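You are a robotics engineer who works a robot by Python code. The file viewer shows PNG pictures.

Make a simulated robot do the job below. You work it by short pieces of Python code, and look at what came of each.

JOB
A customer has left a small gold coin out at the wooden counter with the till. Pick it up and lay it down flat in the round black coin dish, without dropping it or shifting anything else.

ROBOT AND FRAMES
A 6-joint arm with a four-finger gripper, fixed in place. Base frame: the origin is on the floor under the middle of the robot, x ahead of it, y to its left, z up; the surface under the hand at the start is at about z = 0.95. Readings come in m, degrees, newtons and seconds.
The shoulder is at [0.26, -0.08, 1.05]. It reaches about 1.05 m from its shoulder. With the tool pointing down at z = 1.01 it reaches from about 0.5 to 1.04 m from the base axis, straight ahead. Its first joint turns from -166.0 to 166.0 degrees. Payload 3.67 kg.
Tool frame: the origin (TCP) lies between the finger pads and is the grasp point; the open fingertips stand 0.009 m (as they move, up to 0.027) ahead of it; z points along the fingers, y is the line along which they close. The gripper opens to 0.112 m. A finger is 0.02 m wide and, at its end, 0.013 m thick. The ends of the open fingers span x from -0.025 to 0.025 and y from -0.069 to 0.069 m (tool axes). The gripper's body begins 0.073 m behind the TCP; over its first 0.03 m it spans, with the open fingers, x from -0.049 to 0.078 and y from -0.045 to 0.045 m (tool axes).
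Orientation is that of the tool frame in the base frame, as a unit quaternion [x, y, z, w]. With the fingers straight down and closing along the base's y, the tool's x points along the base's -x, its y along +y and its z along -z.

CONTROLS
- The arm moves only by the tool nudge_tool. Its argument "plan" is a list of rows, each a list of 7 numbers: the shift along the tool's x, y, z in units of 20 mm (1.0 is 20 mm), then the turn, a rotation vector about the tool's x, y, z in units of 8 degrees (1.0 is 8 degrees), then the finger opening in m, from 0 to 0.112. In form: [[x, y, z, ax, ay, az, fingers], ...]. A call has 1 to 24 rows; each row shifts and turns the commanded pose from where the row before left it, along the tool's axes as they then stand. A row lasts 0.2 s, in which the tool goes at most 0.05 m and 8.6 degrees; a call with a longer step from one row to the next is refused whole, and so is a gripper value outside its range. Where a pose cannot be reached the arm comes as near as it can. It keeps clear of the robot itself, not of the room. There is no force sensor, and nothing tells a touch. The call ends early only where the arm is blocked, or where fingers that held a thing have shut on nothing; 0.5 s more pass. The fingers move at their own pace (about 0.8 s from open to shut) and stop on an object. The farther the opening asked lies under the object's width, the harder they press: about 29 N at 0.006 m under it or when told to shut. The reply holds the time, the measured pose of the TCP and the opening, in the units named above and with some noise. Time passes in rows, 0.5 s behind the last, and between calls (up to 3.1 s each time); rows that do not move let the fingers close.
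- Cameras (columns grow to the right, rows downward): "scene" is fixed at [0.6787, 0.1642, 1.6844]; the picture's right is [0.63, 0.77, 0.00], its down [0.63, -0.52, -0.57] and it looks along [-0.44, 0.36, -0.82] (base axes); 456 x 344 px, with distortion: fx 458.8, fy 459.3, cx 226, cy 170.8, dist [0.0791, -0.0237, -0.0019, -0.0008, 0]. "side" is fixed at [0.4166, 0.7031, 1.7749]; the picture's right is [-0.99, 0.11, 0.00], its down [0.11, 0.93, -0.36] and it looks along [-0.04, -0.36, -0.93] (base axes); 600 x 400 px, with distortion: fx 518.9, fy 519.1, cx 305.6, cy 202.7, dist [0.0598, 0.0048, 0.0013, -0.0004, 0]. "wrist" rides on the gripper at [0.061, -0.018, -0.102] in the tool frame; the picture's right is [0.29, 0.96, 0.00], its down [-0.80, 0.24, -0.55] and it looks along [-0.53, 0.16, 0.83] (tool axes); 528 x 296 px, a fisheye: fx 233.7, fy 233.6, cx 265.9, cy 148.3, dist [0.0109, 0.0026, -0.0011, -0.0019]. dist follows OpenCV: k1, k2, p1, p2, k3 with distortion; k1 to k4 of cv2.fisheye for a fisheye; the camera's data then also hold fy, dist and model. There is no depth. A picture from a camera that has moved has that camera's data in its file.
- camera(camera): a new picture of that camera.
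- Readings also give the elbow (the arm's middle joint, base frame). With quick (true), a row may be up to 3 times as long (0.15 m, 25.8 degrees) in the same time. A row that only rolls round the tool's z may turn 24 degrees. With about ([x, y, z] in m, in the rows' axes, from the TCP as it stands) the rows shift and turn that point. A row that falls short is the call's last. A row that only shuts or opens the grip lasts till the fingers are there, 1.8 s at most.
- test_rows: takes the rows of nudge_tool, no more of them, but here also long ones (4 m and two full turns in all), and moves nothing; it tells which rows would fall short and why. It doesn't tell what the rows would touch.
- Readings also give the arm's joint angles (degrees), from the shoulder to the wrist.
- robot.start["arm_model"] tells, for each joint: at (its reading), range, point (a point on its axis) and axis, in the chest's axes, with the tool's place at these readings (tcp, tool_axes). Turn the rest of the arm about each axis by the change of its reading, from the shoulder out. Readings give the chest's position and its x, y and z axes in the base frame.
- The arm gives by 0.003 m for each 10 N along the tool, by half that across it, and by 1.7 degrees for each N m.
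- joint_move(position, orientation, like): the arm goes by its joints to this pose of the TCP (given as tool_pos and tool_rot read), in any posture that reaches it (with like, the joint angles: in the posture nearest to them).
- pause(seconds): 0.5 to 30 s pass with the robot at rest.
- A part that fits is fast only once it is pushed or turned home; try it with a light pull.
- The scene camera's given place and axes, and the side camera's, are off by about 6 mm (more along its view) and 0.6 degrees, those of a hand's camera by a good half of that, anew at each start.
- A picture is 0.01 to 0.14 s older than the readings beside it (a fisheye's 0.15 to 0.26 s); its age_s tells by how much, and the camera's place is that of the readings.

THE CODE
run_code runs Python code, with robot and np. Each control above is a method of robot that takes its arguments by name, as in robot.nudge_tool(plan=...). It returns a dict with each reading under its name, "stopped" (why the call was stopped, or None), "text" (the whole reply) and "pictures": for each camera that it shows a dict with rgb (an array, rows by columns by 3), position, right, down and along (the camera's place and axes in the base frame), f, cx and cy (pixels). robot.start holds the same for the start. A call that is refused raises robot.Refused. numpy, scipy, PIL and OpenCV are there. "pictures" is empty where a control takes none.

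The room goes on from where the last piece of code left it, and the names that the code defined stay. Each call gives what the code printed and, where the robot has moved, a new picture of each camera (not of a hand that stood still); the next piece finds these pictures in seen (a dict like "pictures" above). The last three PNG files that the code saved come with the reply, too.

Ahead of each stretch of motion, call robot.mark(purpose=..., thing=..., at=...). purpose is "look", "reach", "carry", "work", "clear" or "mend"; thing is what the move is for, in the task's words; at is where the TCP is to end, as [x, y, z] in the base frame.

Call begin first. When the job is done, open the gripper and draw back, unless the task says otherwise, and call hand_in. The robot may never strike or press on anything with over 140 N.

Request:
begin()

```text
The code runs in /workdir/runs/start0.
clock: 0.0
tool_pos: [0.2908, 0.4081, 1.1987]
tool_rot: [-0.001, 1.0, 0.001, -0.001]
finger_gap: 0.112
joint angles: [-94.6, 9.0, 0.0, 91.1, 0.0, 79.9, 94.6]
elbow: [0.25, 0.0251, 1.4635]
chest position: [0.2603, 0.0005, 1.0491]
chest axes: [[1.0, -0.0002, -0.001], [0.0002, 1.0, -0.0007], [0.001, 0.0007, 1.0]]
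at 0 s; pictures: scene, wrist, side
```

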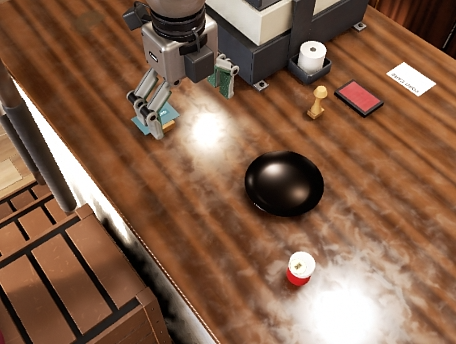

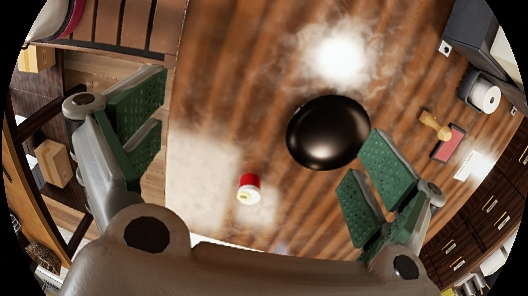

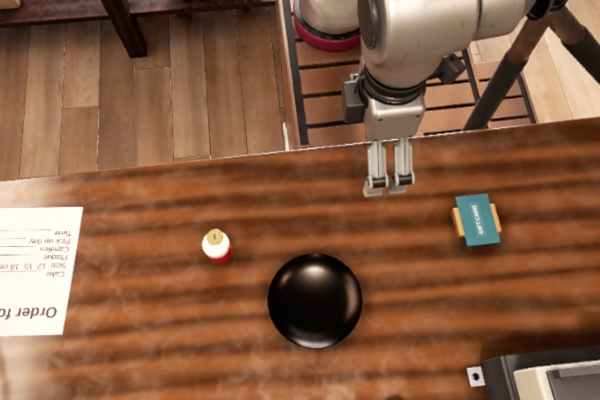

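```python
from PIL import Image
import cv2
S=robot.start
print(S.keys())
for k,v in S.items():
    if k not in('pictures',): print(k, v)
P=S['pictures']
for n,p in P.items():
    print(n,{k:v for k,v in p.items() if k!='rgb'})
def crop(p,cx,cy,r,sc,name):
    im=p['rgb'] if isinstance(p,dict) else p
    im=Image.fromarray(np.asarray(im).astype(np.uint8)).crop((cx-r,cy-r,cx+r,cy+r)).resize((2*r*sc,2*r*sc),Image.BICUBIC)
    if name: im.save(name)
    return im
crop(P['scene'],301,268,30,14,'a.png');crop(P['side'],217,245,30,14,'b.png');crop(P['wrist'],249,189,30,14,'c.png')
```

```text
dict_keys(['stopped', 'text', 'clock', 'tool_pos', 'tool_rot', 'finger_gap', 'joint angles', 'elbow', 'chest position', 'chest axes', 'pictures', 'arm_model'])
stopped None
text clock: 0.0
tool_pos: [0.2908, 0.4081, 1.1987]
tool_rot: [-0.001, 1.0, 0.001, -0.001]
finger_gap: 0.112
joint angles: [-94.6, 9.0, 0.0, 91.1, 0.0, 79.9, 94.6]
elbow: [0.25, 0.0251, 1.4635]
chest position: [0.2603, 0.0005, 1.0491]
chest axes: [[1.0, -0.0002, -0.001], [0.0002, 1.0, -0.0007], [0.001, 0.0007, 1.0]]
clock 0.0
tool_pos [0.2908, 0.4081, 1.1987]
tool_rot [-0.001, 1.0, 0.001, -0.001]
finger_gap 0.112
joint angles [-94.6, 9.0, 0.0, 91.1, 0.0, 79.9, 94.6]
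elbow [0.25, 0.0251, 1.4635]
chest position [0.2603, 0.0005, 1.0491]
chest axes [[1.0, -0.0002, -0.001], [0.0002, 1.0, -0.0007], [0.001, 0.0007, 1.0]]
arm_model {'at': [-94.61, 8.96, 0.0, 91.15, 0.0, 79.9, 94.61], 'range': [[-164.0, 164.0], [-84.0, 118.0], [0.0, 0.0], [2.0, 147.0], [-164.0, 164.0], [-115.0, 115.0], [-172.0, 172.0]], 'point': [[-0.0009, -0.0807, -0.149], [-0.0011, -0.0808, 0.001], [-0.0028, -0.0611, 0.1266], [-0.01, 0.0242, 0.4136], [-0.0201, 0.1492, 0.432], [0.0284, 0.4057, 0.3874], [0.0285, 0.4058, 0.3174]], 'axis': [[0.001, 0.0007, -1.0], [-0.9968, -0.0804, -0.0011], [0.0, 0.0, 0.0], [-0.9968, -0.0804, -0.0011], [-0.079, 0.9814, -0.1748], [-0.9968, -0.0804, -0.001], [0.001, 0.0006, -1.0]], 'slides': [False, False, False, False, False, False, False], 'tcp': [0.0287, 0.4059, 0.1509], 'tool_axes': [[-1.0, 0.0, -0.001], [0.0, 1.0, 0.0006], [0.001, 0.0006, -1.0]]}
scene {'position': array([0.6787, 0.1642, 1.6844]), 'right': array([0.6335, 0.7737, 0.    ]), 'down': array([ 0.6341, -0.5192, -0.5731]), 'along': array([-0.4434,  0.363 , -0.8195]), 'f': 458.8, 'cx': 226.0, 'cy': 170.8, 'fy': 459.3, 'dist': array([ 0.0791, -0.0237, -0.0019, -0.0008,  0.    ]), 'model': 'radial', 'age_s': 0.105}
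wrist {'position': array([0.2292, 0.3885, 1.3007]), 'right': array([-2.867e-01,  9.580e-01, -5.000e-04]), 'down': array([0.7987, 0.2393, 0.5521]), 'along': array([ 0.529 ,  0.1579, -0.8338]), 'f': 233.7, 'cx': 265.9, 'cy': 148.3, 'fy': 233.6, 'dist': array([ 0.0109,  0.0026, -0.0011, -0.0019]), 'model': 'fisheye', 'age_s': 0.218}
side {'position': array([0.4166, 0.7031, 1.7749]), 'right': array([-0.9934,  0.1148,  0.    ]), 'down': array([ 0.1069,  0.9252, -0.3641]), 'along': array([-0.0418, -0.3617, -0.9314]), 'f': 518.9, 'cx': 305.6, 'cy': 202.7, 'fy': 519.1, 'dist': array([ 0.0598,  0.0048,  0.0013, -0.0004,  0.    ]), 'model': 'radial', 'age_s': 0.09}
at 0 s; pictures: a.png, b.png, c.png
```

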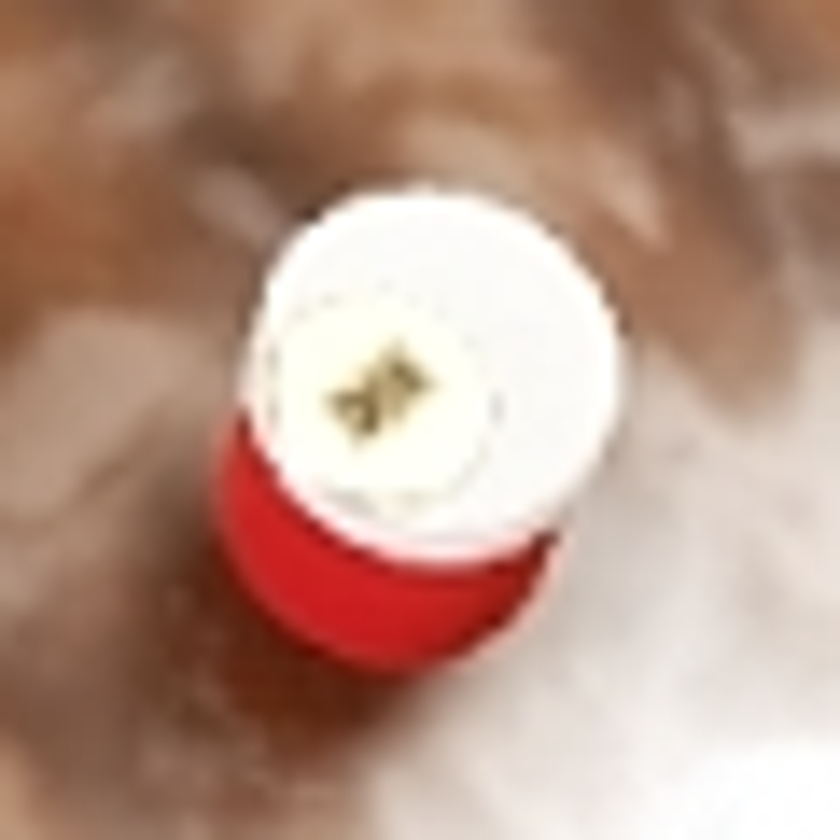

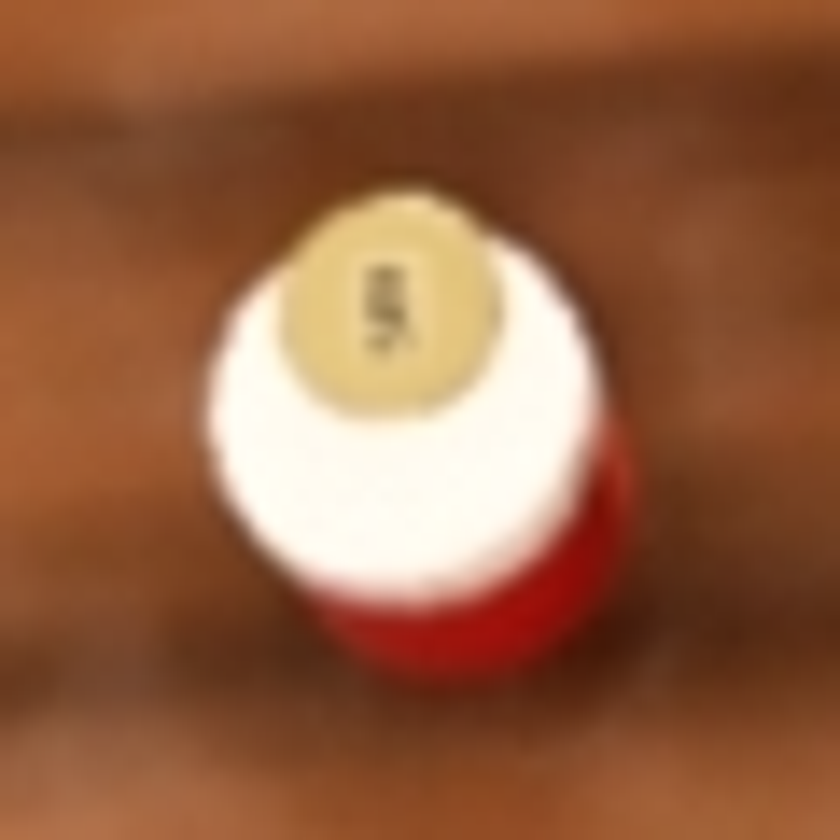

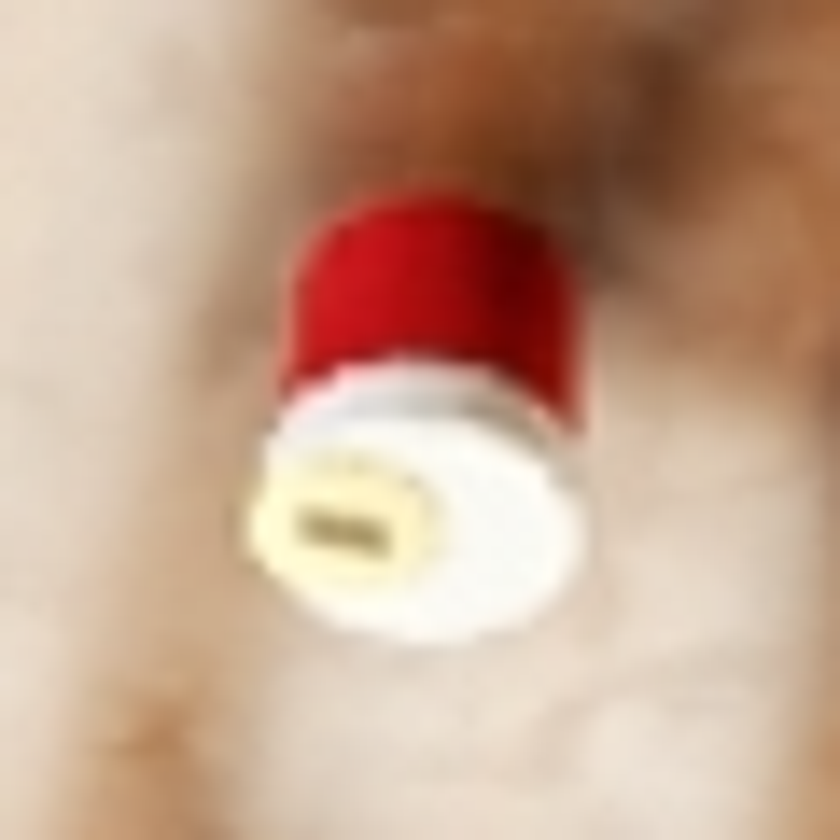

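```python
from scipy.spatial.transform import Rotation as Rot
from scipy.optimize import least_squares
def Kmat(p): return np.array([[p['f'],0,p['cx']],[0,p['fy'],p['cy']],[0,0,1.]])
def Rc(p):
    M=np.array([p['right'],p['down'],p['along']],float)
    U,_,Vt=np.linalg.svd(M); return U@Vt
def ray(p,uv):
    uv=np.array(uv,float).reshape(-1,1,2)
    if p['model']=='fisheye': n=cv2.fisheye.undistortPoints(uv,Kmat(p),np.array(p['dist'],float))
    else: n=cv2.undistortPoints(uv,Kmat(p),np.array(p['dist'],float))
    n=n.reshape(-1,2); d=np.c_[n,np.ones(len(n))]@Rc(p)
    d/=np.linalg.norm(d,axis=1)[:,None]
    return d[0] if len(d)==1 else d
def proj(p,X):
    X=np.array(X,float).reshape(-1,3); c=(X-p['position'])@Rc(p).T
    if p['model']=='fisheye':
        r=np.hypot(c[:,0],c[:,1]); th=np.arctan2(r,c[:,2]); k=p['dist']
        td=th*(1+k[0]*th**2+k[1]*th**4+k[2]*th**6+k[3]*th**8)
        uv=np.c_[p['f']*td*c[:,0]/r+p['cx'],p['fy']*td*c[:,1]/r+p['cy']]
    else:
        uv=cv2.projectPoints(c,np.zeros(3),np.zeros(3),Kmat(p),np.array(p['dist'],float))[0].reshape(-1,2)
    return uv[0] if len(uv)==1 else uv
def tri(obs):
    A=np.zeros((3,3));b=np.zeros(3)
    for p,uv in obs:
        d=ray(p,uv);M=np.eye(3)-np.outer(d,d);A+=M;b+=M@p['position']
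    X=np.linalg.solve(A,b)
    return X,[np.round(proj(p,X)-uv,2) for p,uv in obs]
def onz(p,uv,z):
    d=ray(p,uv); 
    return p['position']+d*((z-p['position'][2])/d[...,2])[...,None] if d.ndim>1 else p['position']+d*(z-p['position'][2])/d[2]
def c2(cx,cy,r,sc,u,v): return (cx-r+u/sc-0.5, cy-r+v/sc-0.5)
o=[(P['scene'],c2(301,268,30,14,380,398)),(P['side'],c2(217,245,30,14,390,305)),(P['wrist'],c2(249,189,30,14,345,530))]
print(tri(o)); 
for i,j in[(0,1),(0,2),(1,2)]: print(tri([o[i],o[j]]))
o2=[(P['scene'],c2(301,268,30,14,440,362)),(P['side'],c2(217,245,30,14,395,405)),(P['wrist'],c2(249,189,30,14,425,530))]
print(tri(o2))
print(tri([(P['scene'],(284.5,183.5)),(P['side'],(314.5,300)),(P['wrist'],(328.5,132))]))
for n in P: Image.fromarray(P[n]['rgb']).resize((P[n]['rgb'].shape[1]*3,P[n]['rgb'].shape[0]*3),Image.BICUBIC).save(n+'.png')
```

```text
(array([0.52697448, 0.43828868, 1.00360706]), [array([2.06, 1.33]), array([ 1.26, -2.96]), array([ 1.87, -0.36])])
(array([0.52615425, 0.44016497, 1.00079147]), [array([2.31, 0.96]), array([ 2.14, -1.32])])
(array([0.52437903, 0.43497363, 1.00831473]), [array([-0.24,  0.16]), array([0.21, 0.14])])
(array([0.53145318, 0.43837236, 0.99862576]), [array([-1.1, -1.6]), array([ 1.53, -0.63])])
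(array([0.5274769 , 0.44858051, 0.99975169]), [array([2.33, 1.25]), array([ 1.31, -3.03]), array([ 1.73, -0.47])])
(array([0.38272235, 0.54930024, 0.96075189]), [array([0.21, 1.7 ]), array([ 1.3 , -1.21]), array([1.71, 0.8 ])])
at 0 s; pictures: scene.png, wrist.png, side.png
```

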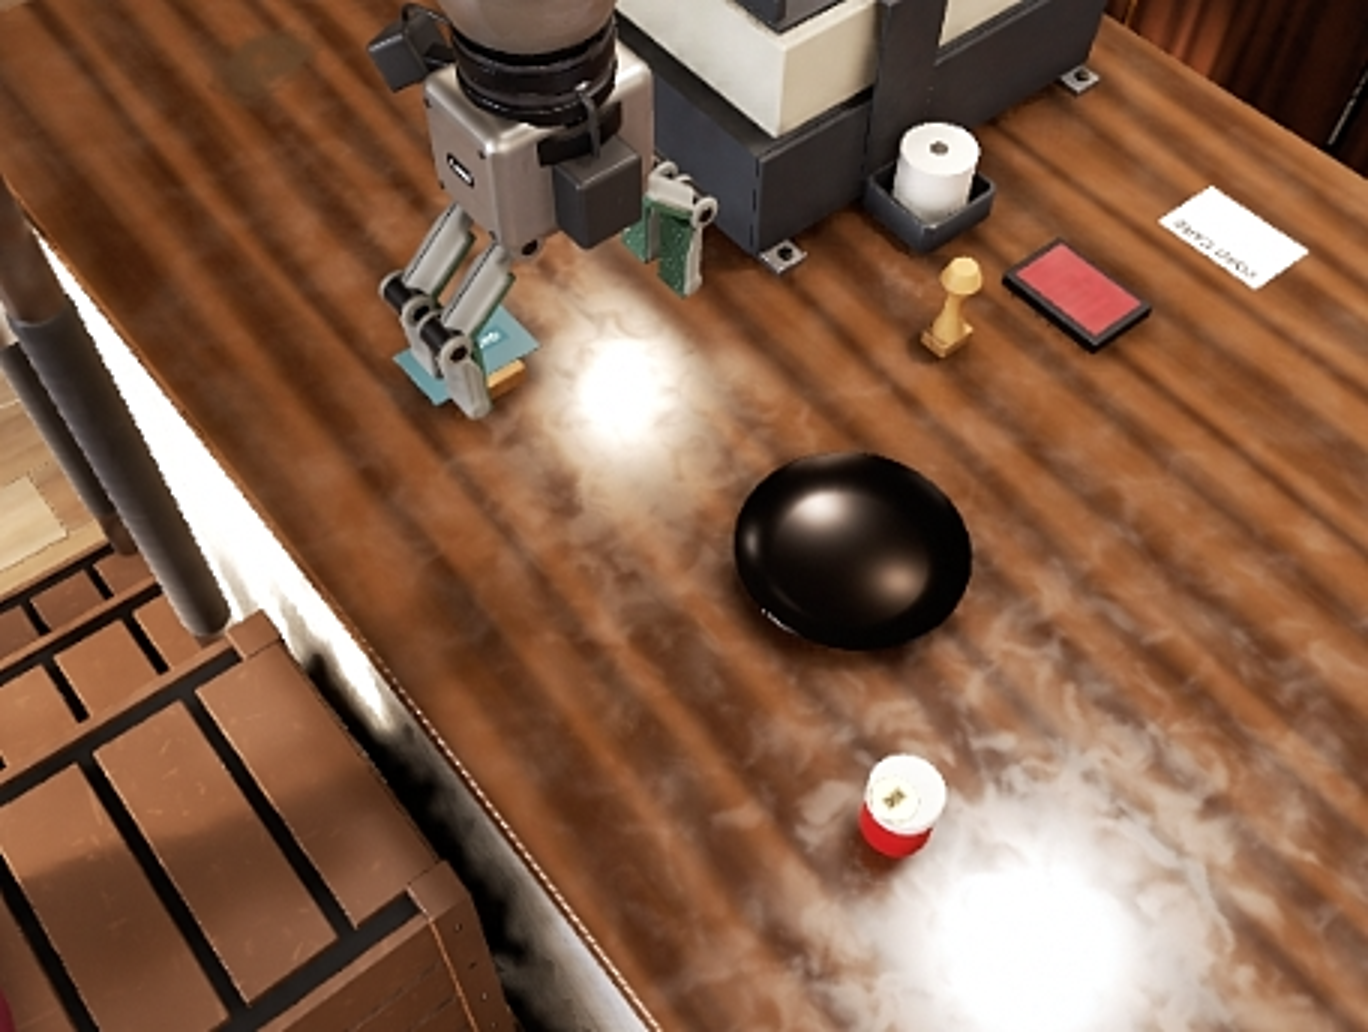

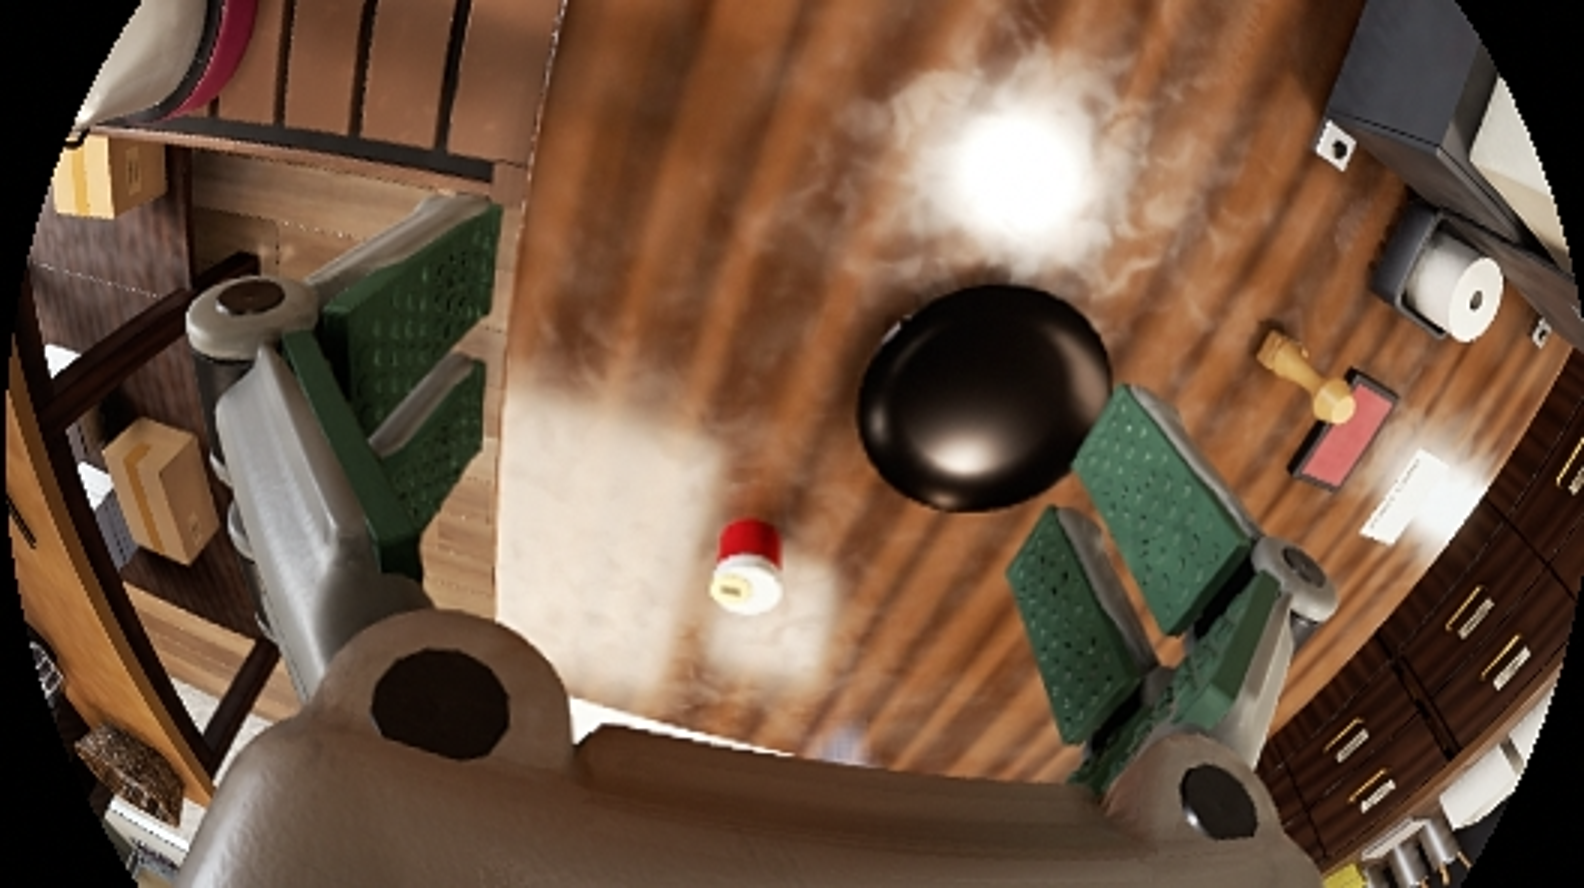

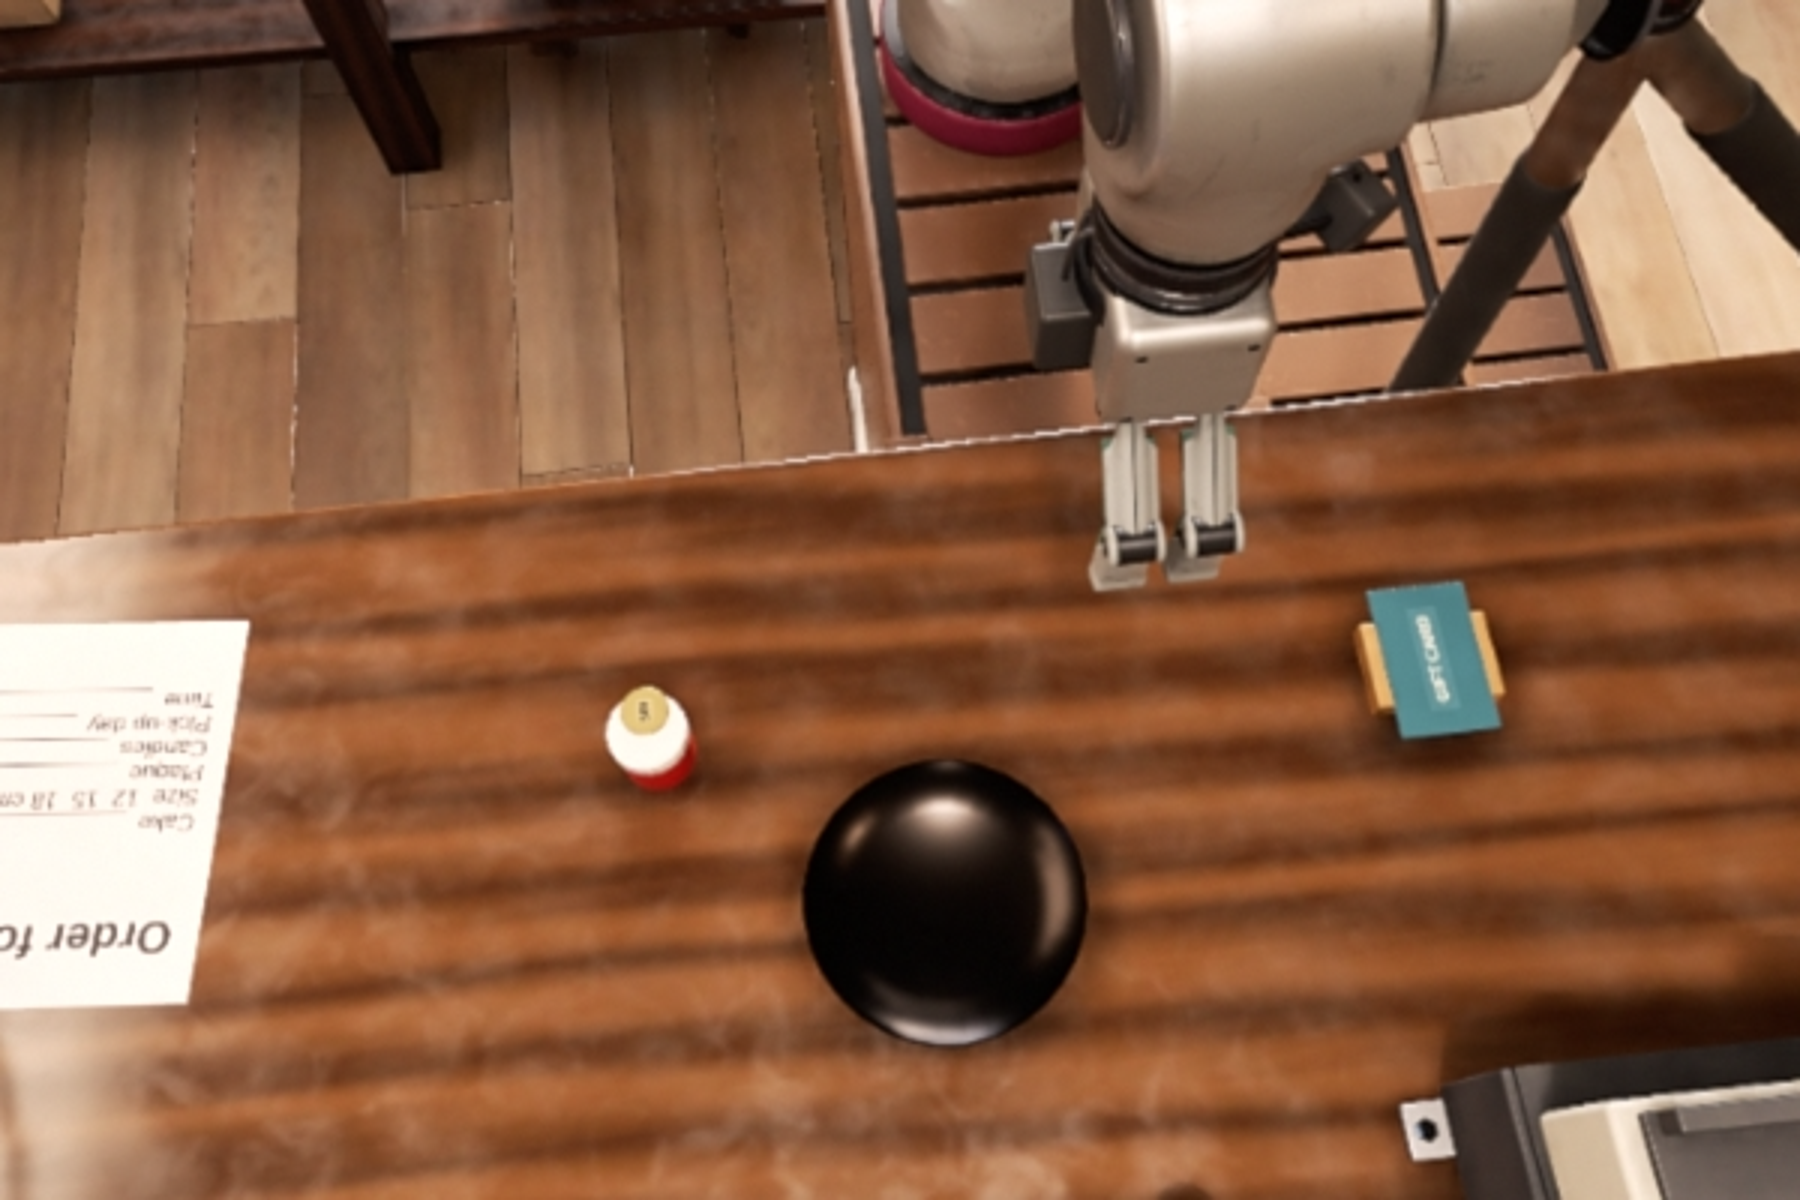

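```python
r=robot.camera(camera='wrist'); print(r.keys()); print(r['text'])
def grab(cam,n=8):
    rs=[robot.camera(camera=cam) for _ in range(n)]
    ps=[r['pictures'][cam] for r in rs]
    p=dict(ps[0]); p['rgb']=np.mean([q['rgb'].astype(float) for q in ps],0)
    for k in('position','right','down','along'): p[k]=np.mean([q[k] for q in ps],0)
    p['all']=ps; p['rs']=rs
    return p
W0=grab('wrist',10)
for r,q in zip(W0['rs'],W0['all']): print(r.get('clock'),r.get('tool_pos'),r.get('tool_rot'),r.get('finger_gap'),q['position'],q['along'])
```

```text
dict_keys(['stopped', 'text', 'taken', 'pictures'])
taken
None None None None [0.2292 0.3885 1.3007] [ 0.529   0.1579 -0.8338]
None None None None [0.2292 0.3885 1.3007] [ 0.529   0.1579 -0.8338]
None None None None [0.2292 0.3885 1.3007] [ 0.529   0.1579 -0.8338]
None None None None [0.2292 0.3885 1.3007] [ 0.529   0.1579 -0.8338]
None None None None [0.2292 0.3885 1.3007] [ 0.529   0.1579 -0.8338]
None None None None [0.2292 0.3885 1.3007] [ 0.529   0.1579 -0.8338]
None None None None [0.2292 0.3885 1.3007] [ 0.529   0.1579 -0.8338]
None None None None [0.2292 0.3885 1.3007] [ 0.529   0.1579 -0.8338]
None None None None [0.2292 0.3885 1.3007] [ 0.529   0.1579 -0.8338]
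None None None None [0.2292 0.3885 1.3007] [ 0.529   0.1579 -0.8338]
at 0 s; pictures: none, as the robot has not moved
```

```python
print(np.std([q['rgb'].astype(float) for q in W0['all']],0).mean())
C0=grab('scene',10); D0=grab('side',10)
print(np.std([q['rgb'].astype(float) for q in C0['all']],0).mean(),np.std([q['rgb'].astype(float) for q in D0['all']],0).mean())
def crop2(p,x0,y0,x1,y1,sc,name=None,gamma=1.0):
    im=p['rgb'] if isinstance(p,dict) else p
    a=(np.clip(np.asarray(im,float),0,255)/255)**gamma*255
    a=cv2.resize(a[y0:y1,x0:x1],None,fx=sc,fy=sc,interpolation=cv2.INTER_CUBIC)
    a=np.clip(a,0,255).astype(np.uint8)
    if name: Image.fromarray(a).save(name)
    return a
crop2(W0,55,55,185,205,7,'a.png',0.7);crop2(W0,325,120,455,270,7,'b.png',0.7);crop2(C0,115,40,250,150,8,'c.png',0.7)
for sx in(.025,.005,-.005,-.025):
  for sy in(-.056,.056):
    X=np.array(S['tool_pos'])+Rot.from_quat(S['tool_rot']).apply([sx,sy,.009])
    print(sx,sy,proj(W0,X).round(1),proj(C0,X).round(1),proj(D0,X).round(1))
```

```text
3.567407804547035
0.7015727710451339 0.7121005711097707
0.025 -0.056 [175.   66.8] [144.5 117.6] [389.5 104.6]
0.025 0.056 [374.4 123.8] [206.4  82. ] [405.5 182.9]
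0.005 -0.056 [170.6 102.1] [152.5 125.9] [374.3 106.3]
0.005 0.056 [358.8 151.6] [214.7  89.5] [389.3 184.7]
-0.005 -0.056 [169.1 118.2] [156.6 130.2] [366.7 107.1]
-0.005 0.056 [351.4 164.2] [218.9  93.2] [381.3 185.6]
-0.025 -0.056 [167.1 146.9] [164.8 138.8] [351.5 108.7]
-0.025 0.056 [337.3 187. ] [227.4 100.9] [365.1 187.3]
at 0 s; pictures: a.png, b.png, c.png
```

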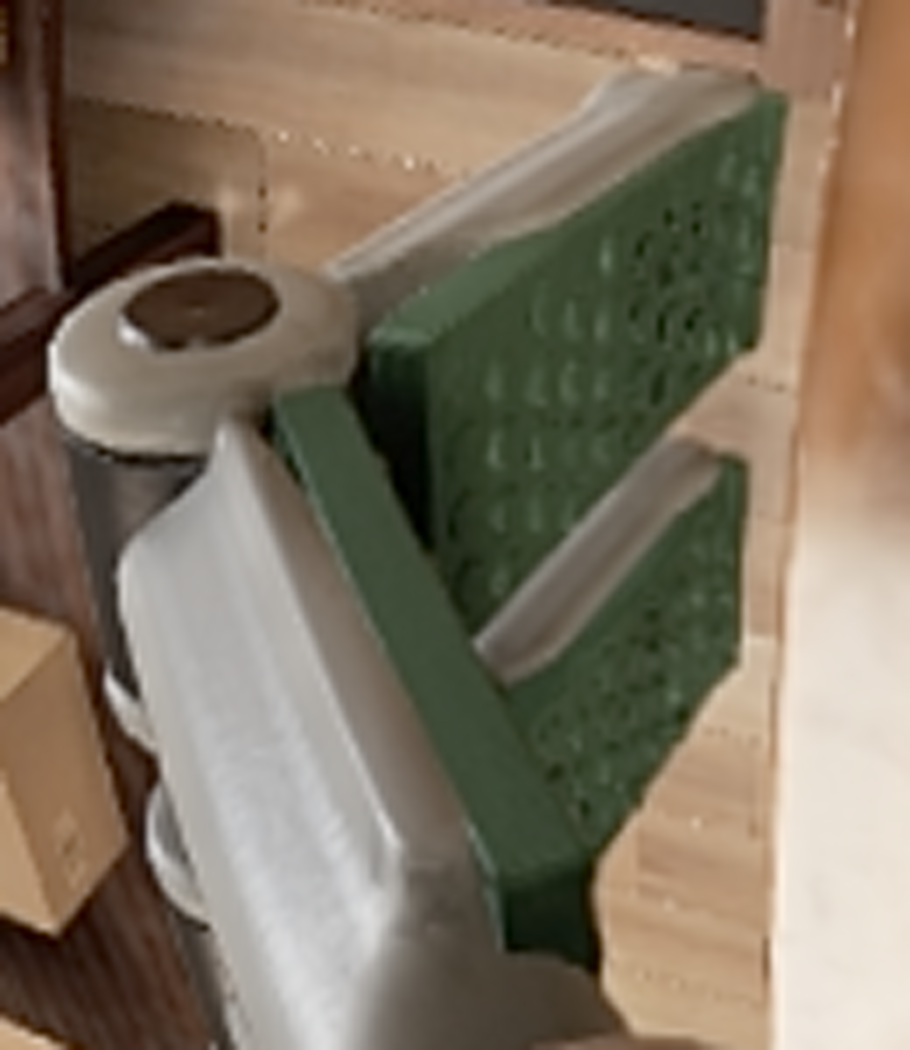

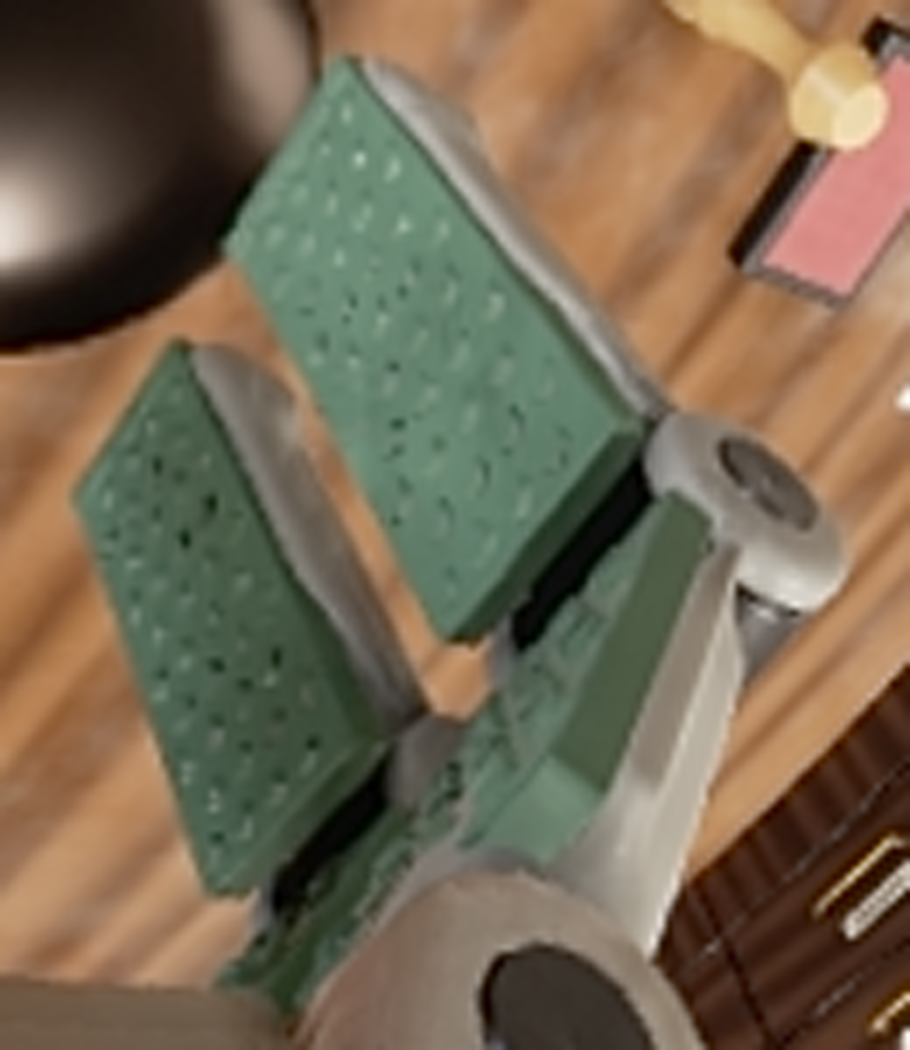

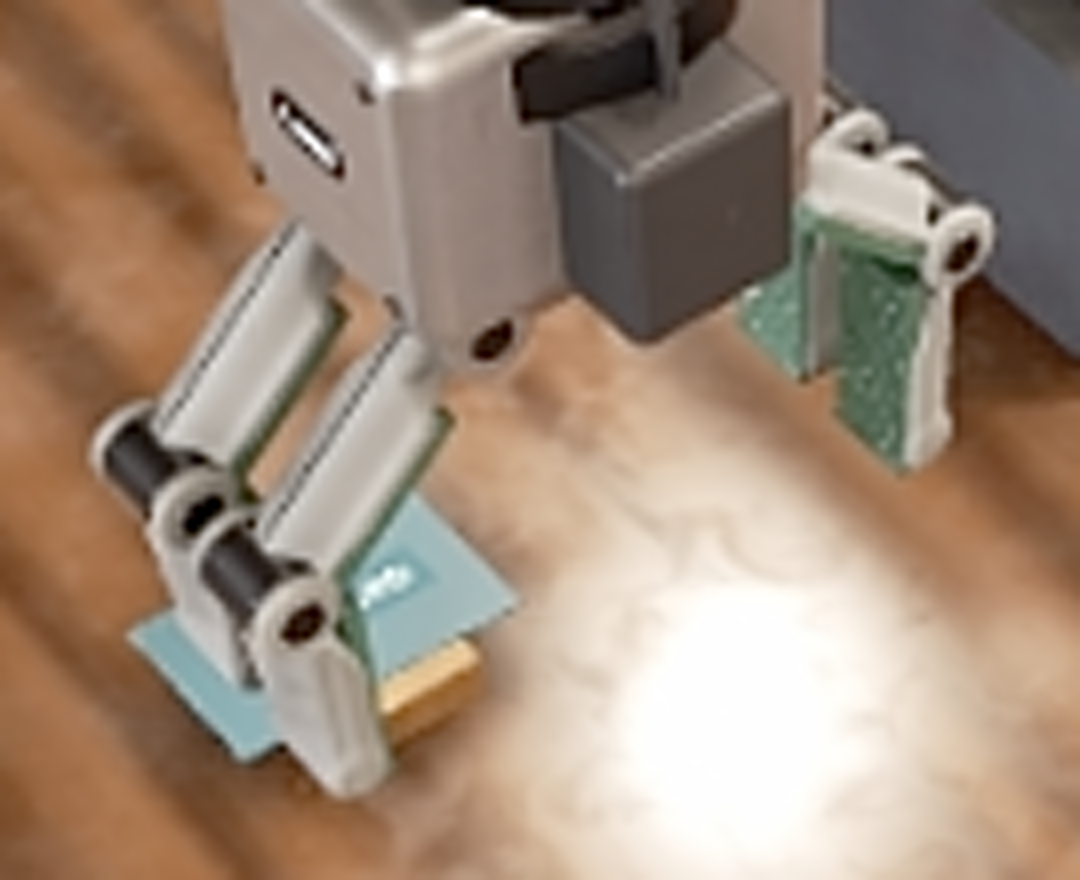

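```python
for p,(a,b) in zip((C0,D0,W0),zip(o,o2)): print(onz(p,a[1],1.004),onz(p,b[1],1.002),onz(p,a[1],1.004)-onz(p,b[1],1.002))
def rows_from(poses,p0,R0):
    rows=[];p=np.array(p0,float);R=R0
    for q,Q,g in poses:
        rows.append([*map(float,R.inv().apply(np.array(q)-p)/.02),*map(float,np.degrees((R.inv()*Q).as_rotvec())/8),float(g)])
        p=np.array(q,float);R=Q
    return rows
def prof(n,k=3):
    v=np.minimum(1,np.minimum(np.arange(1,n+1),np.arange(n,0,-1))/k); return np.cumsum(v)/v.sum()
def line(p0,R0,p1,R1,n,g,k=3):
    rv=(R0.inv()*R1).as_rotvec()
    return [(np.array(p0)+(np.array(p1)-p0)*s,R0*Rot.from_rotvec(rv*s),g) for s in prof(n,k)]
cp=np.array([0.290,0.4075,1.199]); cR=Rot.from_quat([0,1,0,0])
RG=Rot.from_matrix(np.array([[0,-1,0],[-1,0,0],[0,0,-1]]).T)
p1=np.array([0.527,0.437,1.095])
rows=rows_from(line(cp,cR,p1,RG,13,0.034),cp,cR)
print(np.round(rows,2))
print(robot.test_rows(plan=rows)['text'])
```

```text
[0.52344234 0.43717737 1.004     ] [0.52416519 0.44628535 1.002     ] [-0.00072285 -0.00910799  0.002     ]
[0.52909808 0.44301095 1.004     ] [0.52941481 0.45397566 1.002     ] [-0.00031673 -0.01096471  0.002     ]
[0.52850148 0.43521624 1.004     ] [0.52737572 0.44543754 1.002     ] [ 0.00112576 -0.01022129  0.002     ]
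[[-0.36  0.04  0.16  0.    0.   -0.34  0.03]
 [-0.72  0.06  0.32  0.    0.   -0.68  0.03]
 [-1.09 -0.02  0.47  0.    0.   -1.02  0.03]
 [-1.07 -0.17  0.47  0.    0.   -1.02  0.03]
 [-1.04 -0.33  0.47  0.    0.   -1.02  0.03]
 [-0.98 -0.47  0.47  0.    0.   -1.02  0.03]
 [-0.9  -0.6   0.47  0.    0.   -1.02  0.03]
 [-0.81 -0.73  0.47  0.    0.   -1.02  0.03]
 [-0.7  -0.83  0.47  0.    0.   -1.02  0.03]
 [-0.57 -0.92  0.47  0.    0.   -1.02  0.03]
 [-0.43 -1.    0.47  0.    0.   -1.02  0.03]
 [-0.19 -0.7   0.32  0.    0.   -0.68  0.03]
 [-0.06 -0.36  0.16  0.    0.   -0.34  0.03]]
every row is in reach
at 0 s; pictures: scene, wrist, side
```

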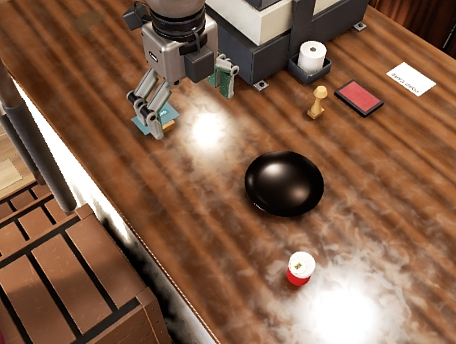

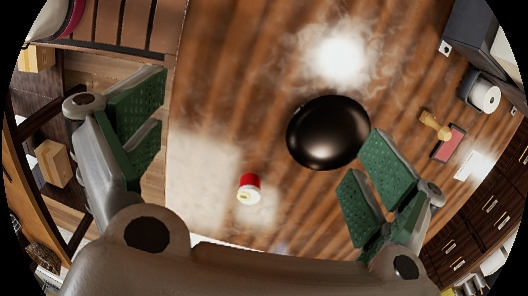

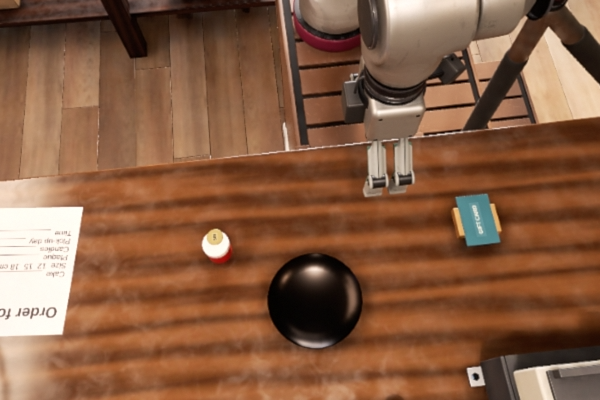

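```python
robot.mark(purpose='reach',thing='small gold coin',at=[0.527,0.437,1.03])
r1=robot.nudge_tool(plan=rows); print(r1['text'])
cp=p1.copy(); cR=RG
W1=grab('wrist',12);C1=grab('scene',6);D1=grab('side',6)
for q in (r1['pictures'].get('wrist'),W1['all'][0],W1['all'][-1]):
    if q: print({k:v for k,v in q.items() if k in('position','right','down','along','age_s')})
crop2(W1,130,20,400,260,4,'a.png')
```

```text
clock: 3.8
tool_pos: [0.5265, 0.436, 1.0956]
tool_rot: [0.707, -0.707, -0.001, 0.001]
finger_gap: 0.0342
joint angles: [-69.5, 23.7, 0.0, 85.9, 0.1, 70.4, -20.6]
elbow: [0.3313, 0.1128, 1.4199]
joints allow a turn about the tool's z of: [190.0, -150.0]
chest position: [0.2605, 0.0008, 1.049]
chest axes: [[1.0, 0.0, -0.0013], [0.0, 1.0, -0.001], [0.0013, 0.001, 1.0]]
{'position': array([0.5458, 0.3727, 1.1975]), 'right': array([-0.9571, -0.2898,  0.0039]), 'down': array([-0.2393,  0.7977,  0.5535]), 'along': array([-0.1636,  0.5288, -0.8328]), 'age_s': 0.188}
{'position': array([0.5458, 0.3727, 1.1975]), 'right': array([-0.9571, -0.2898,  0.0039]), 'down': array([-0.2393,  0.7977,  0.5535]), 'along': array([-0.1636,  0.5288, -0.8328]), 'age_s': 0.188}
at 4 s; pictures: scene, wrist, side, a.png
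```

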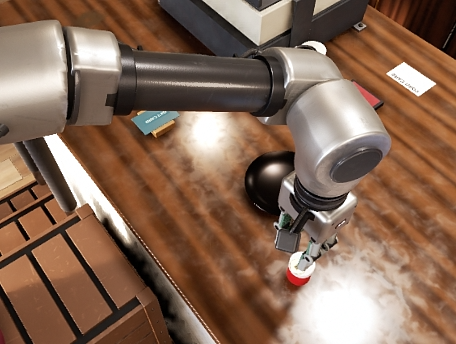

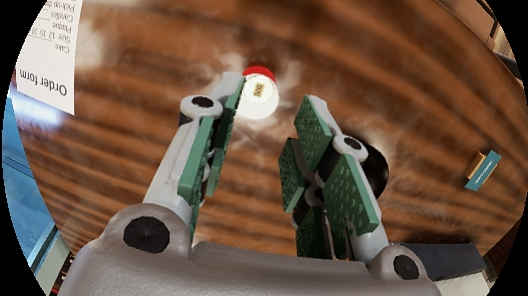

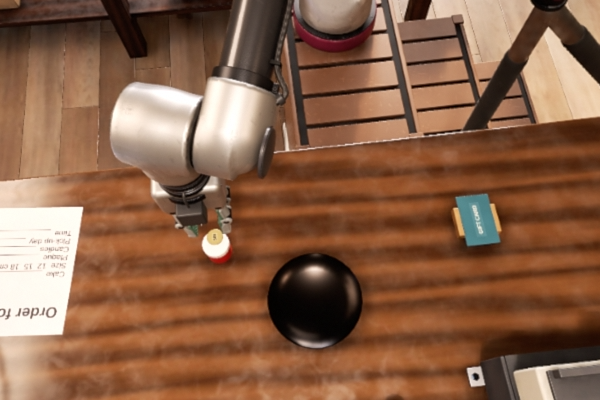

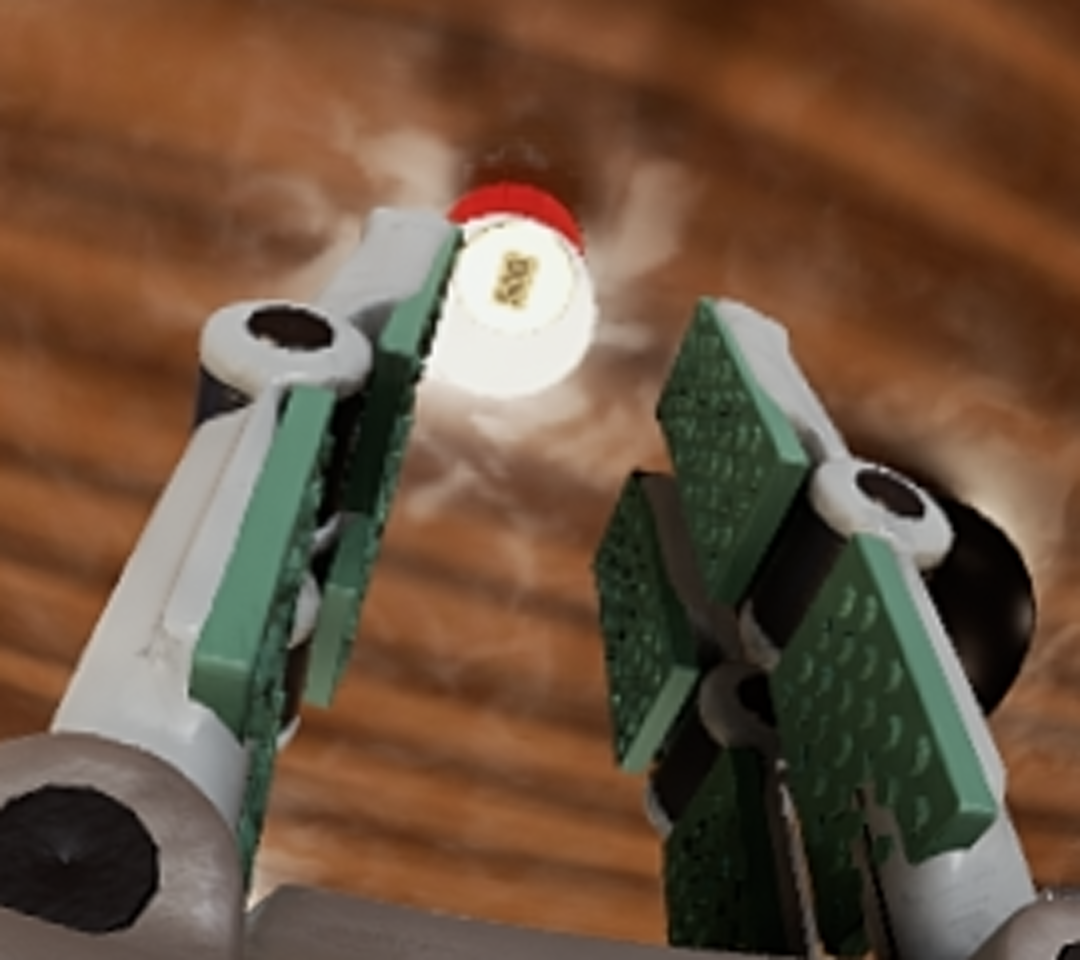

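```python
crop2(W1,225,55,325,185,9,'a.png',0.8);crop2(D1,165,190,250,275,12,'b.png',0.8);crop2(C1,270,215,355,300,12,'c.png',0.8)
print(r1['tool_pos'],r1['tool_rot'],r1['joint angles'])
AM=S['arm_model']
def fk(j):
    T=np.eye(4)
    for a,at,pt,ax in zip(j,AM['at'],AM['point'],AM['axis']):
        ax=np.array(ax,float)
        if np.linalg.norm(ax)<.5: continue
        R=Rot.from_rotvec(ax/np.linalg.norm(ax)*np.radians(a-at)).as_matrix()
        M=np.eye(4);M[:3,:3]=R;M[:3,3]=pt-R@pt;T=T@M
    return T[:3,:3]@AM['tcp']+T[:3,3], T[:3,:3]@np.array(AM['tool_axes']).T
for r in (S,r1):
    t,R=fk(r['joint angles']);A=np.array(r['chest axes']).T
    print(A@t+r['chest position'],r['tool_pos'],Rot.from_matrix(A@R).as_quat())
for r,w in((S,W0),(r1,W1)):
    R=Rot.from_quat(r['tool_rot'])
    print(R.inv().apply(w['position']-r['tool_pos']),R.inv().apply(Rc(w)))
```

```text
[0.5265, 0.436, 1.0956] [0.707, -0.707, -0.001, 0.001] [-69.5, 23.7, 0.0, 85.9, 0.1, 70.4, -20.6]
[0.28929033 0.40682746 1.19967916] [0.2908, 0.4081, 1.1987] [ 9.99704778e-05  9.99999994e-01  3.69359462e-05 -6.97081618e-06]
[0.5249326  0.43444065 1.09699054] [0.5265, 0.436, 1.0956] [ 7.07510572e-01 -7.06702152e-01 -7.67027975e-04  5.19754645e-04]
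[ 0.06184279 -0.01927264 -0.10191543] [[ 0.28478544  0.95858667  0.00297559]
 [-0.79808204  0.23881851 -0.55320048]
 [-0.53100123  0.15516868  0.83304284]]
[ 0.0633     -0.01901166 -0.10195419] [[ 0.28982503  0.95707887 -0.00122357]
 [-0.79771704  0.2408599  -0.55284177]
 [-0.52881847  0.16120345  0.83328535]]
at 4 s; pictures: a.png, b.png, c.png
```

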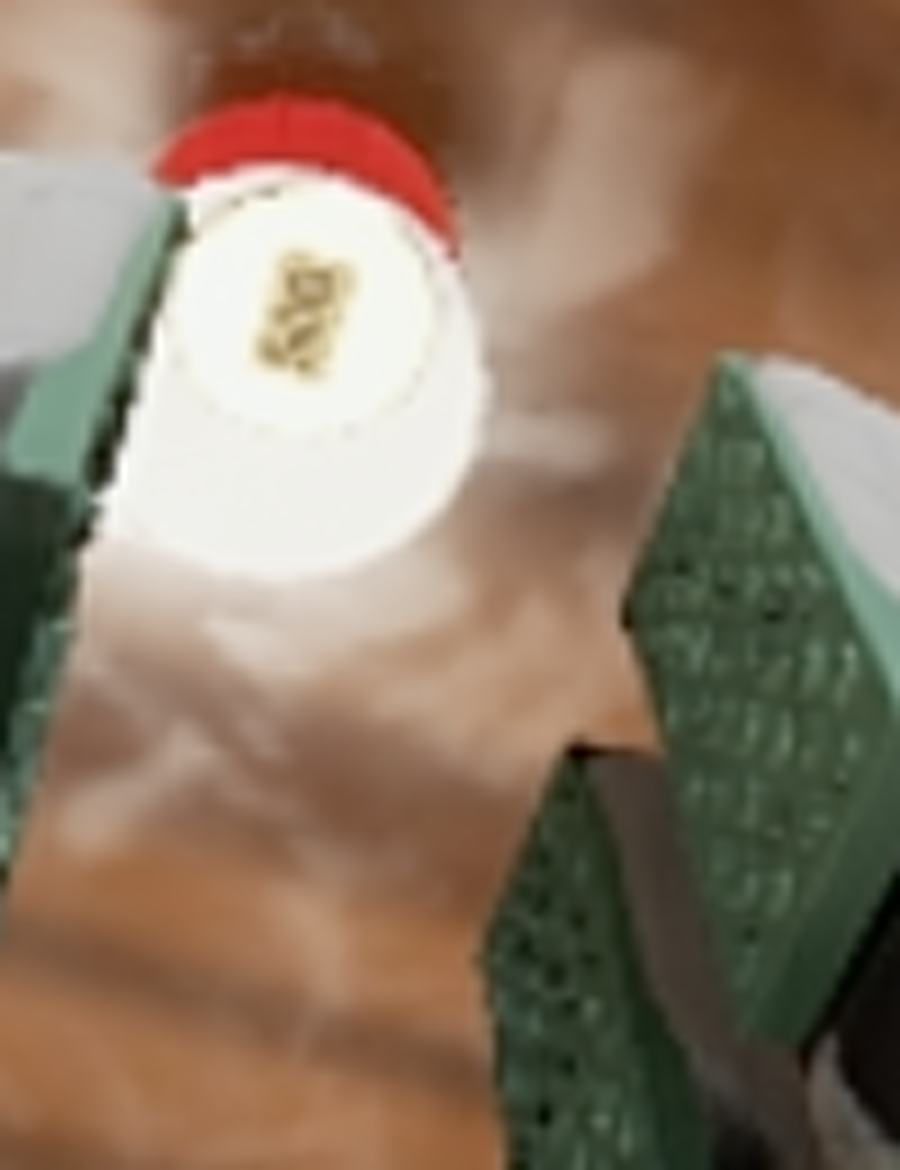

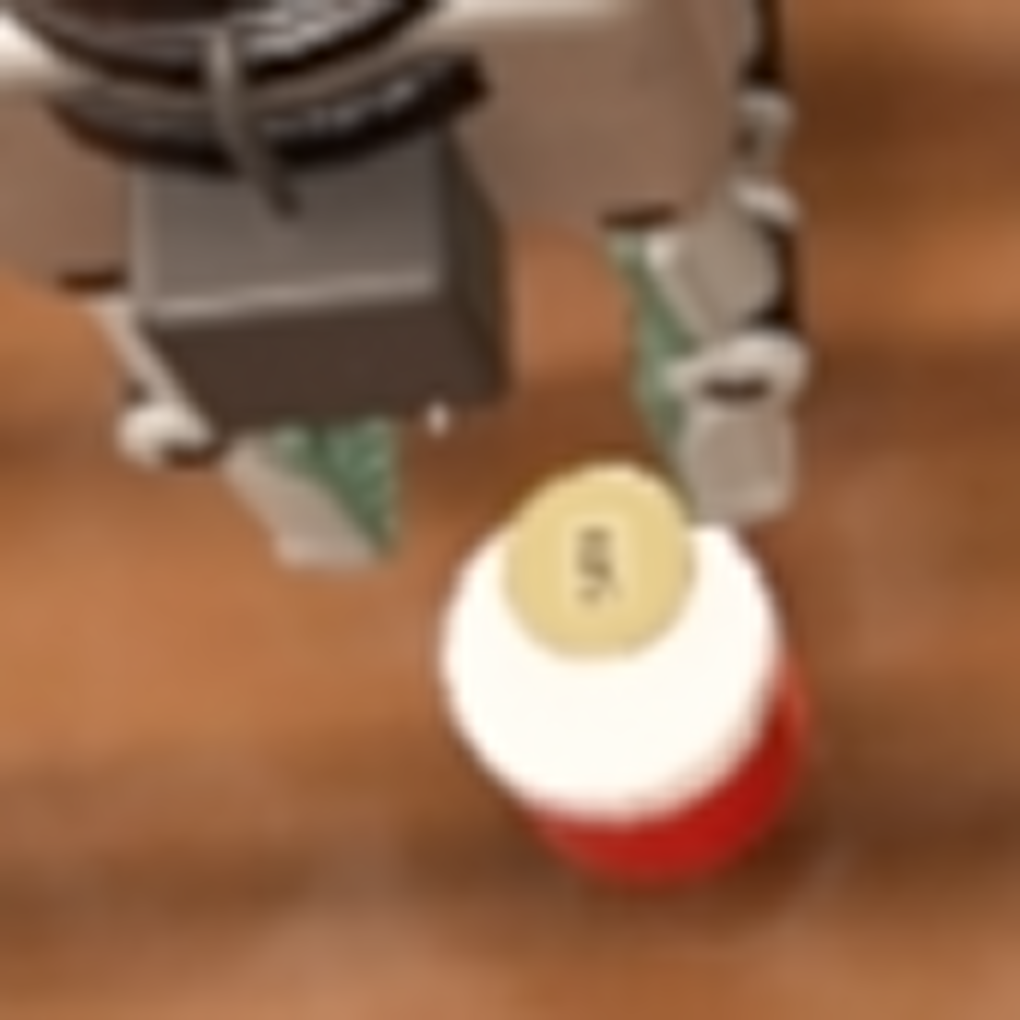

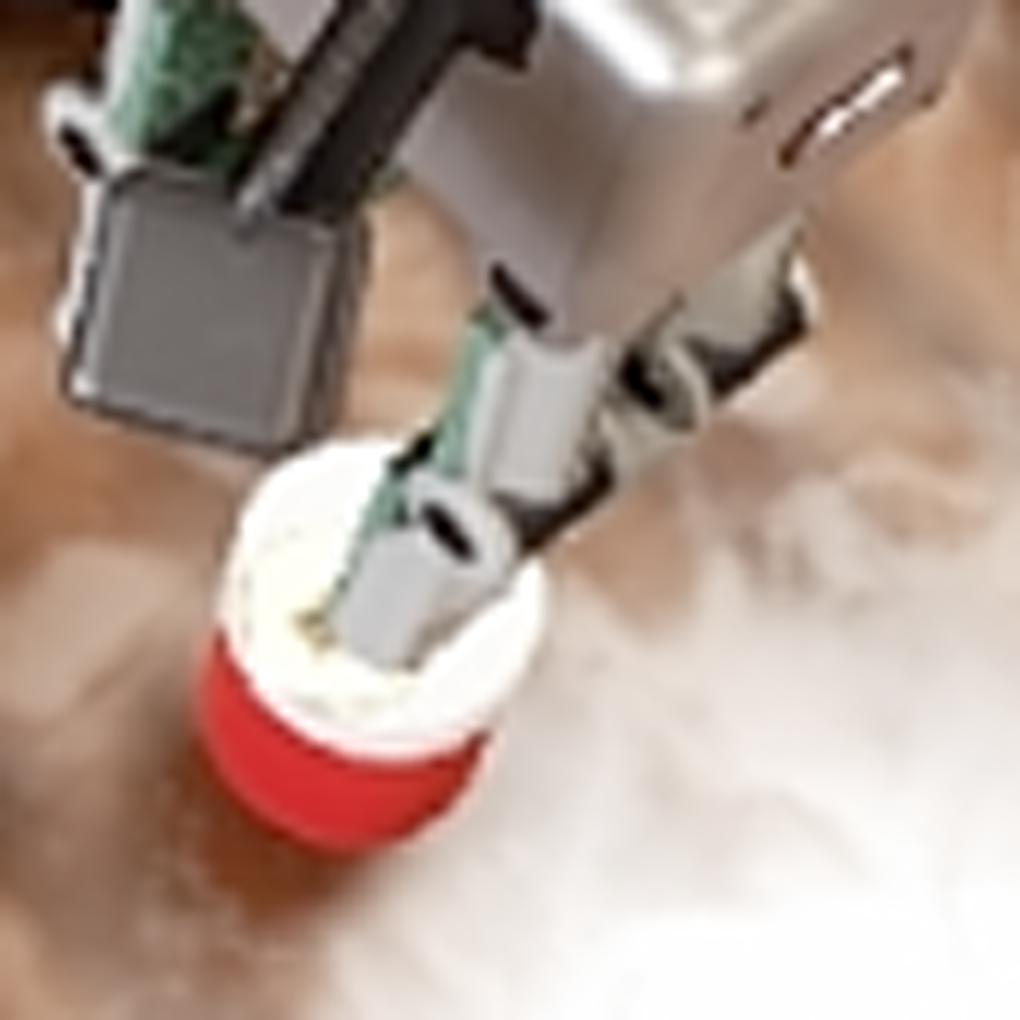

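```python
def ortho(p,z,x0,x1,y0,y1,res):
    xs=np.arange(x0,x1,res);ys=np.arange(y1,y0,-res)
    X,Y=np.meshgrid(xs,ys);uv=proj(p,np.c_[X.ravel(),Y.ravel(),np.full(X.size,z)]).reshape(*X.shape,2).astype(np.float32)
    return cv2.remap(np.asarray(p['rgb'],np.float32),uv[...,0],uv[...,1],cv2.INTER_CUBIC)
ims=[np.clip(ortho(p,.95,0.0,0.95,0.28,0.95,.001),0,255).astype(np.uint8) for p in(W0,W1,C0,D0)]
Image.fromarray(np.vstack([np.hstack(ims[:2]),np.hstack(ims[2:])])).save('a.png')
crop2(W1,0,0,528,296,3,'b.png',0.8);
```

```text
at 4 s; pictures: a.png, b.png
```

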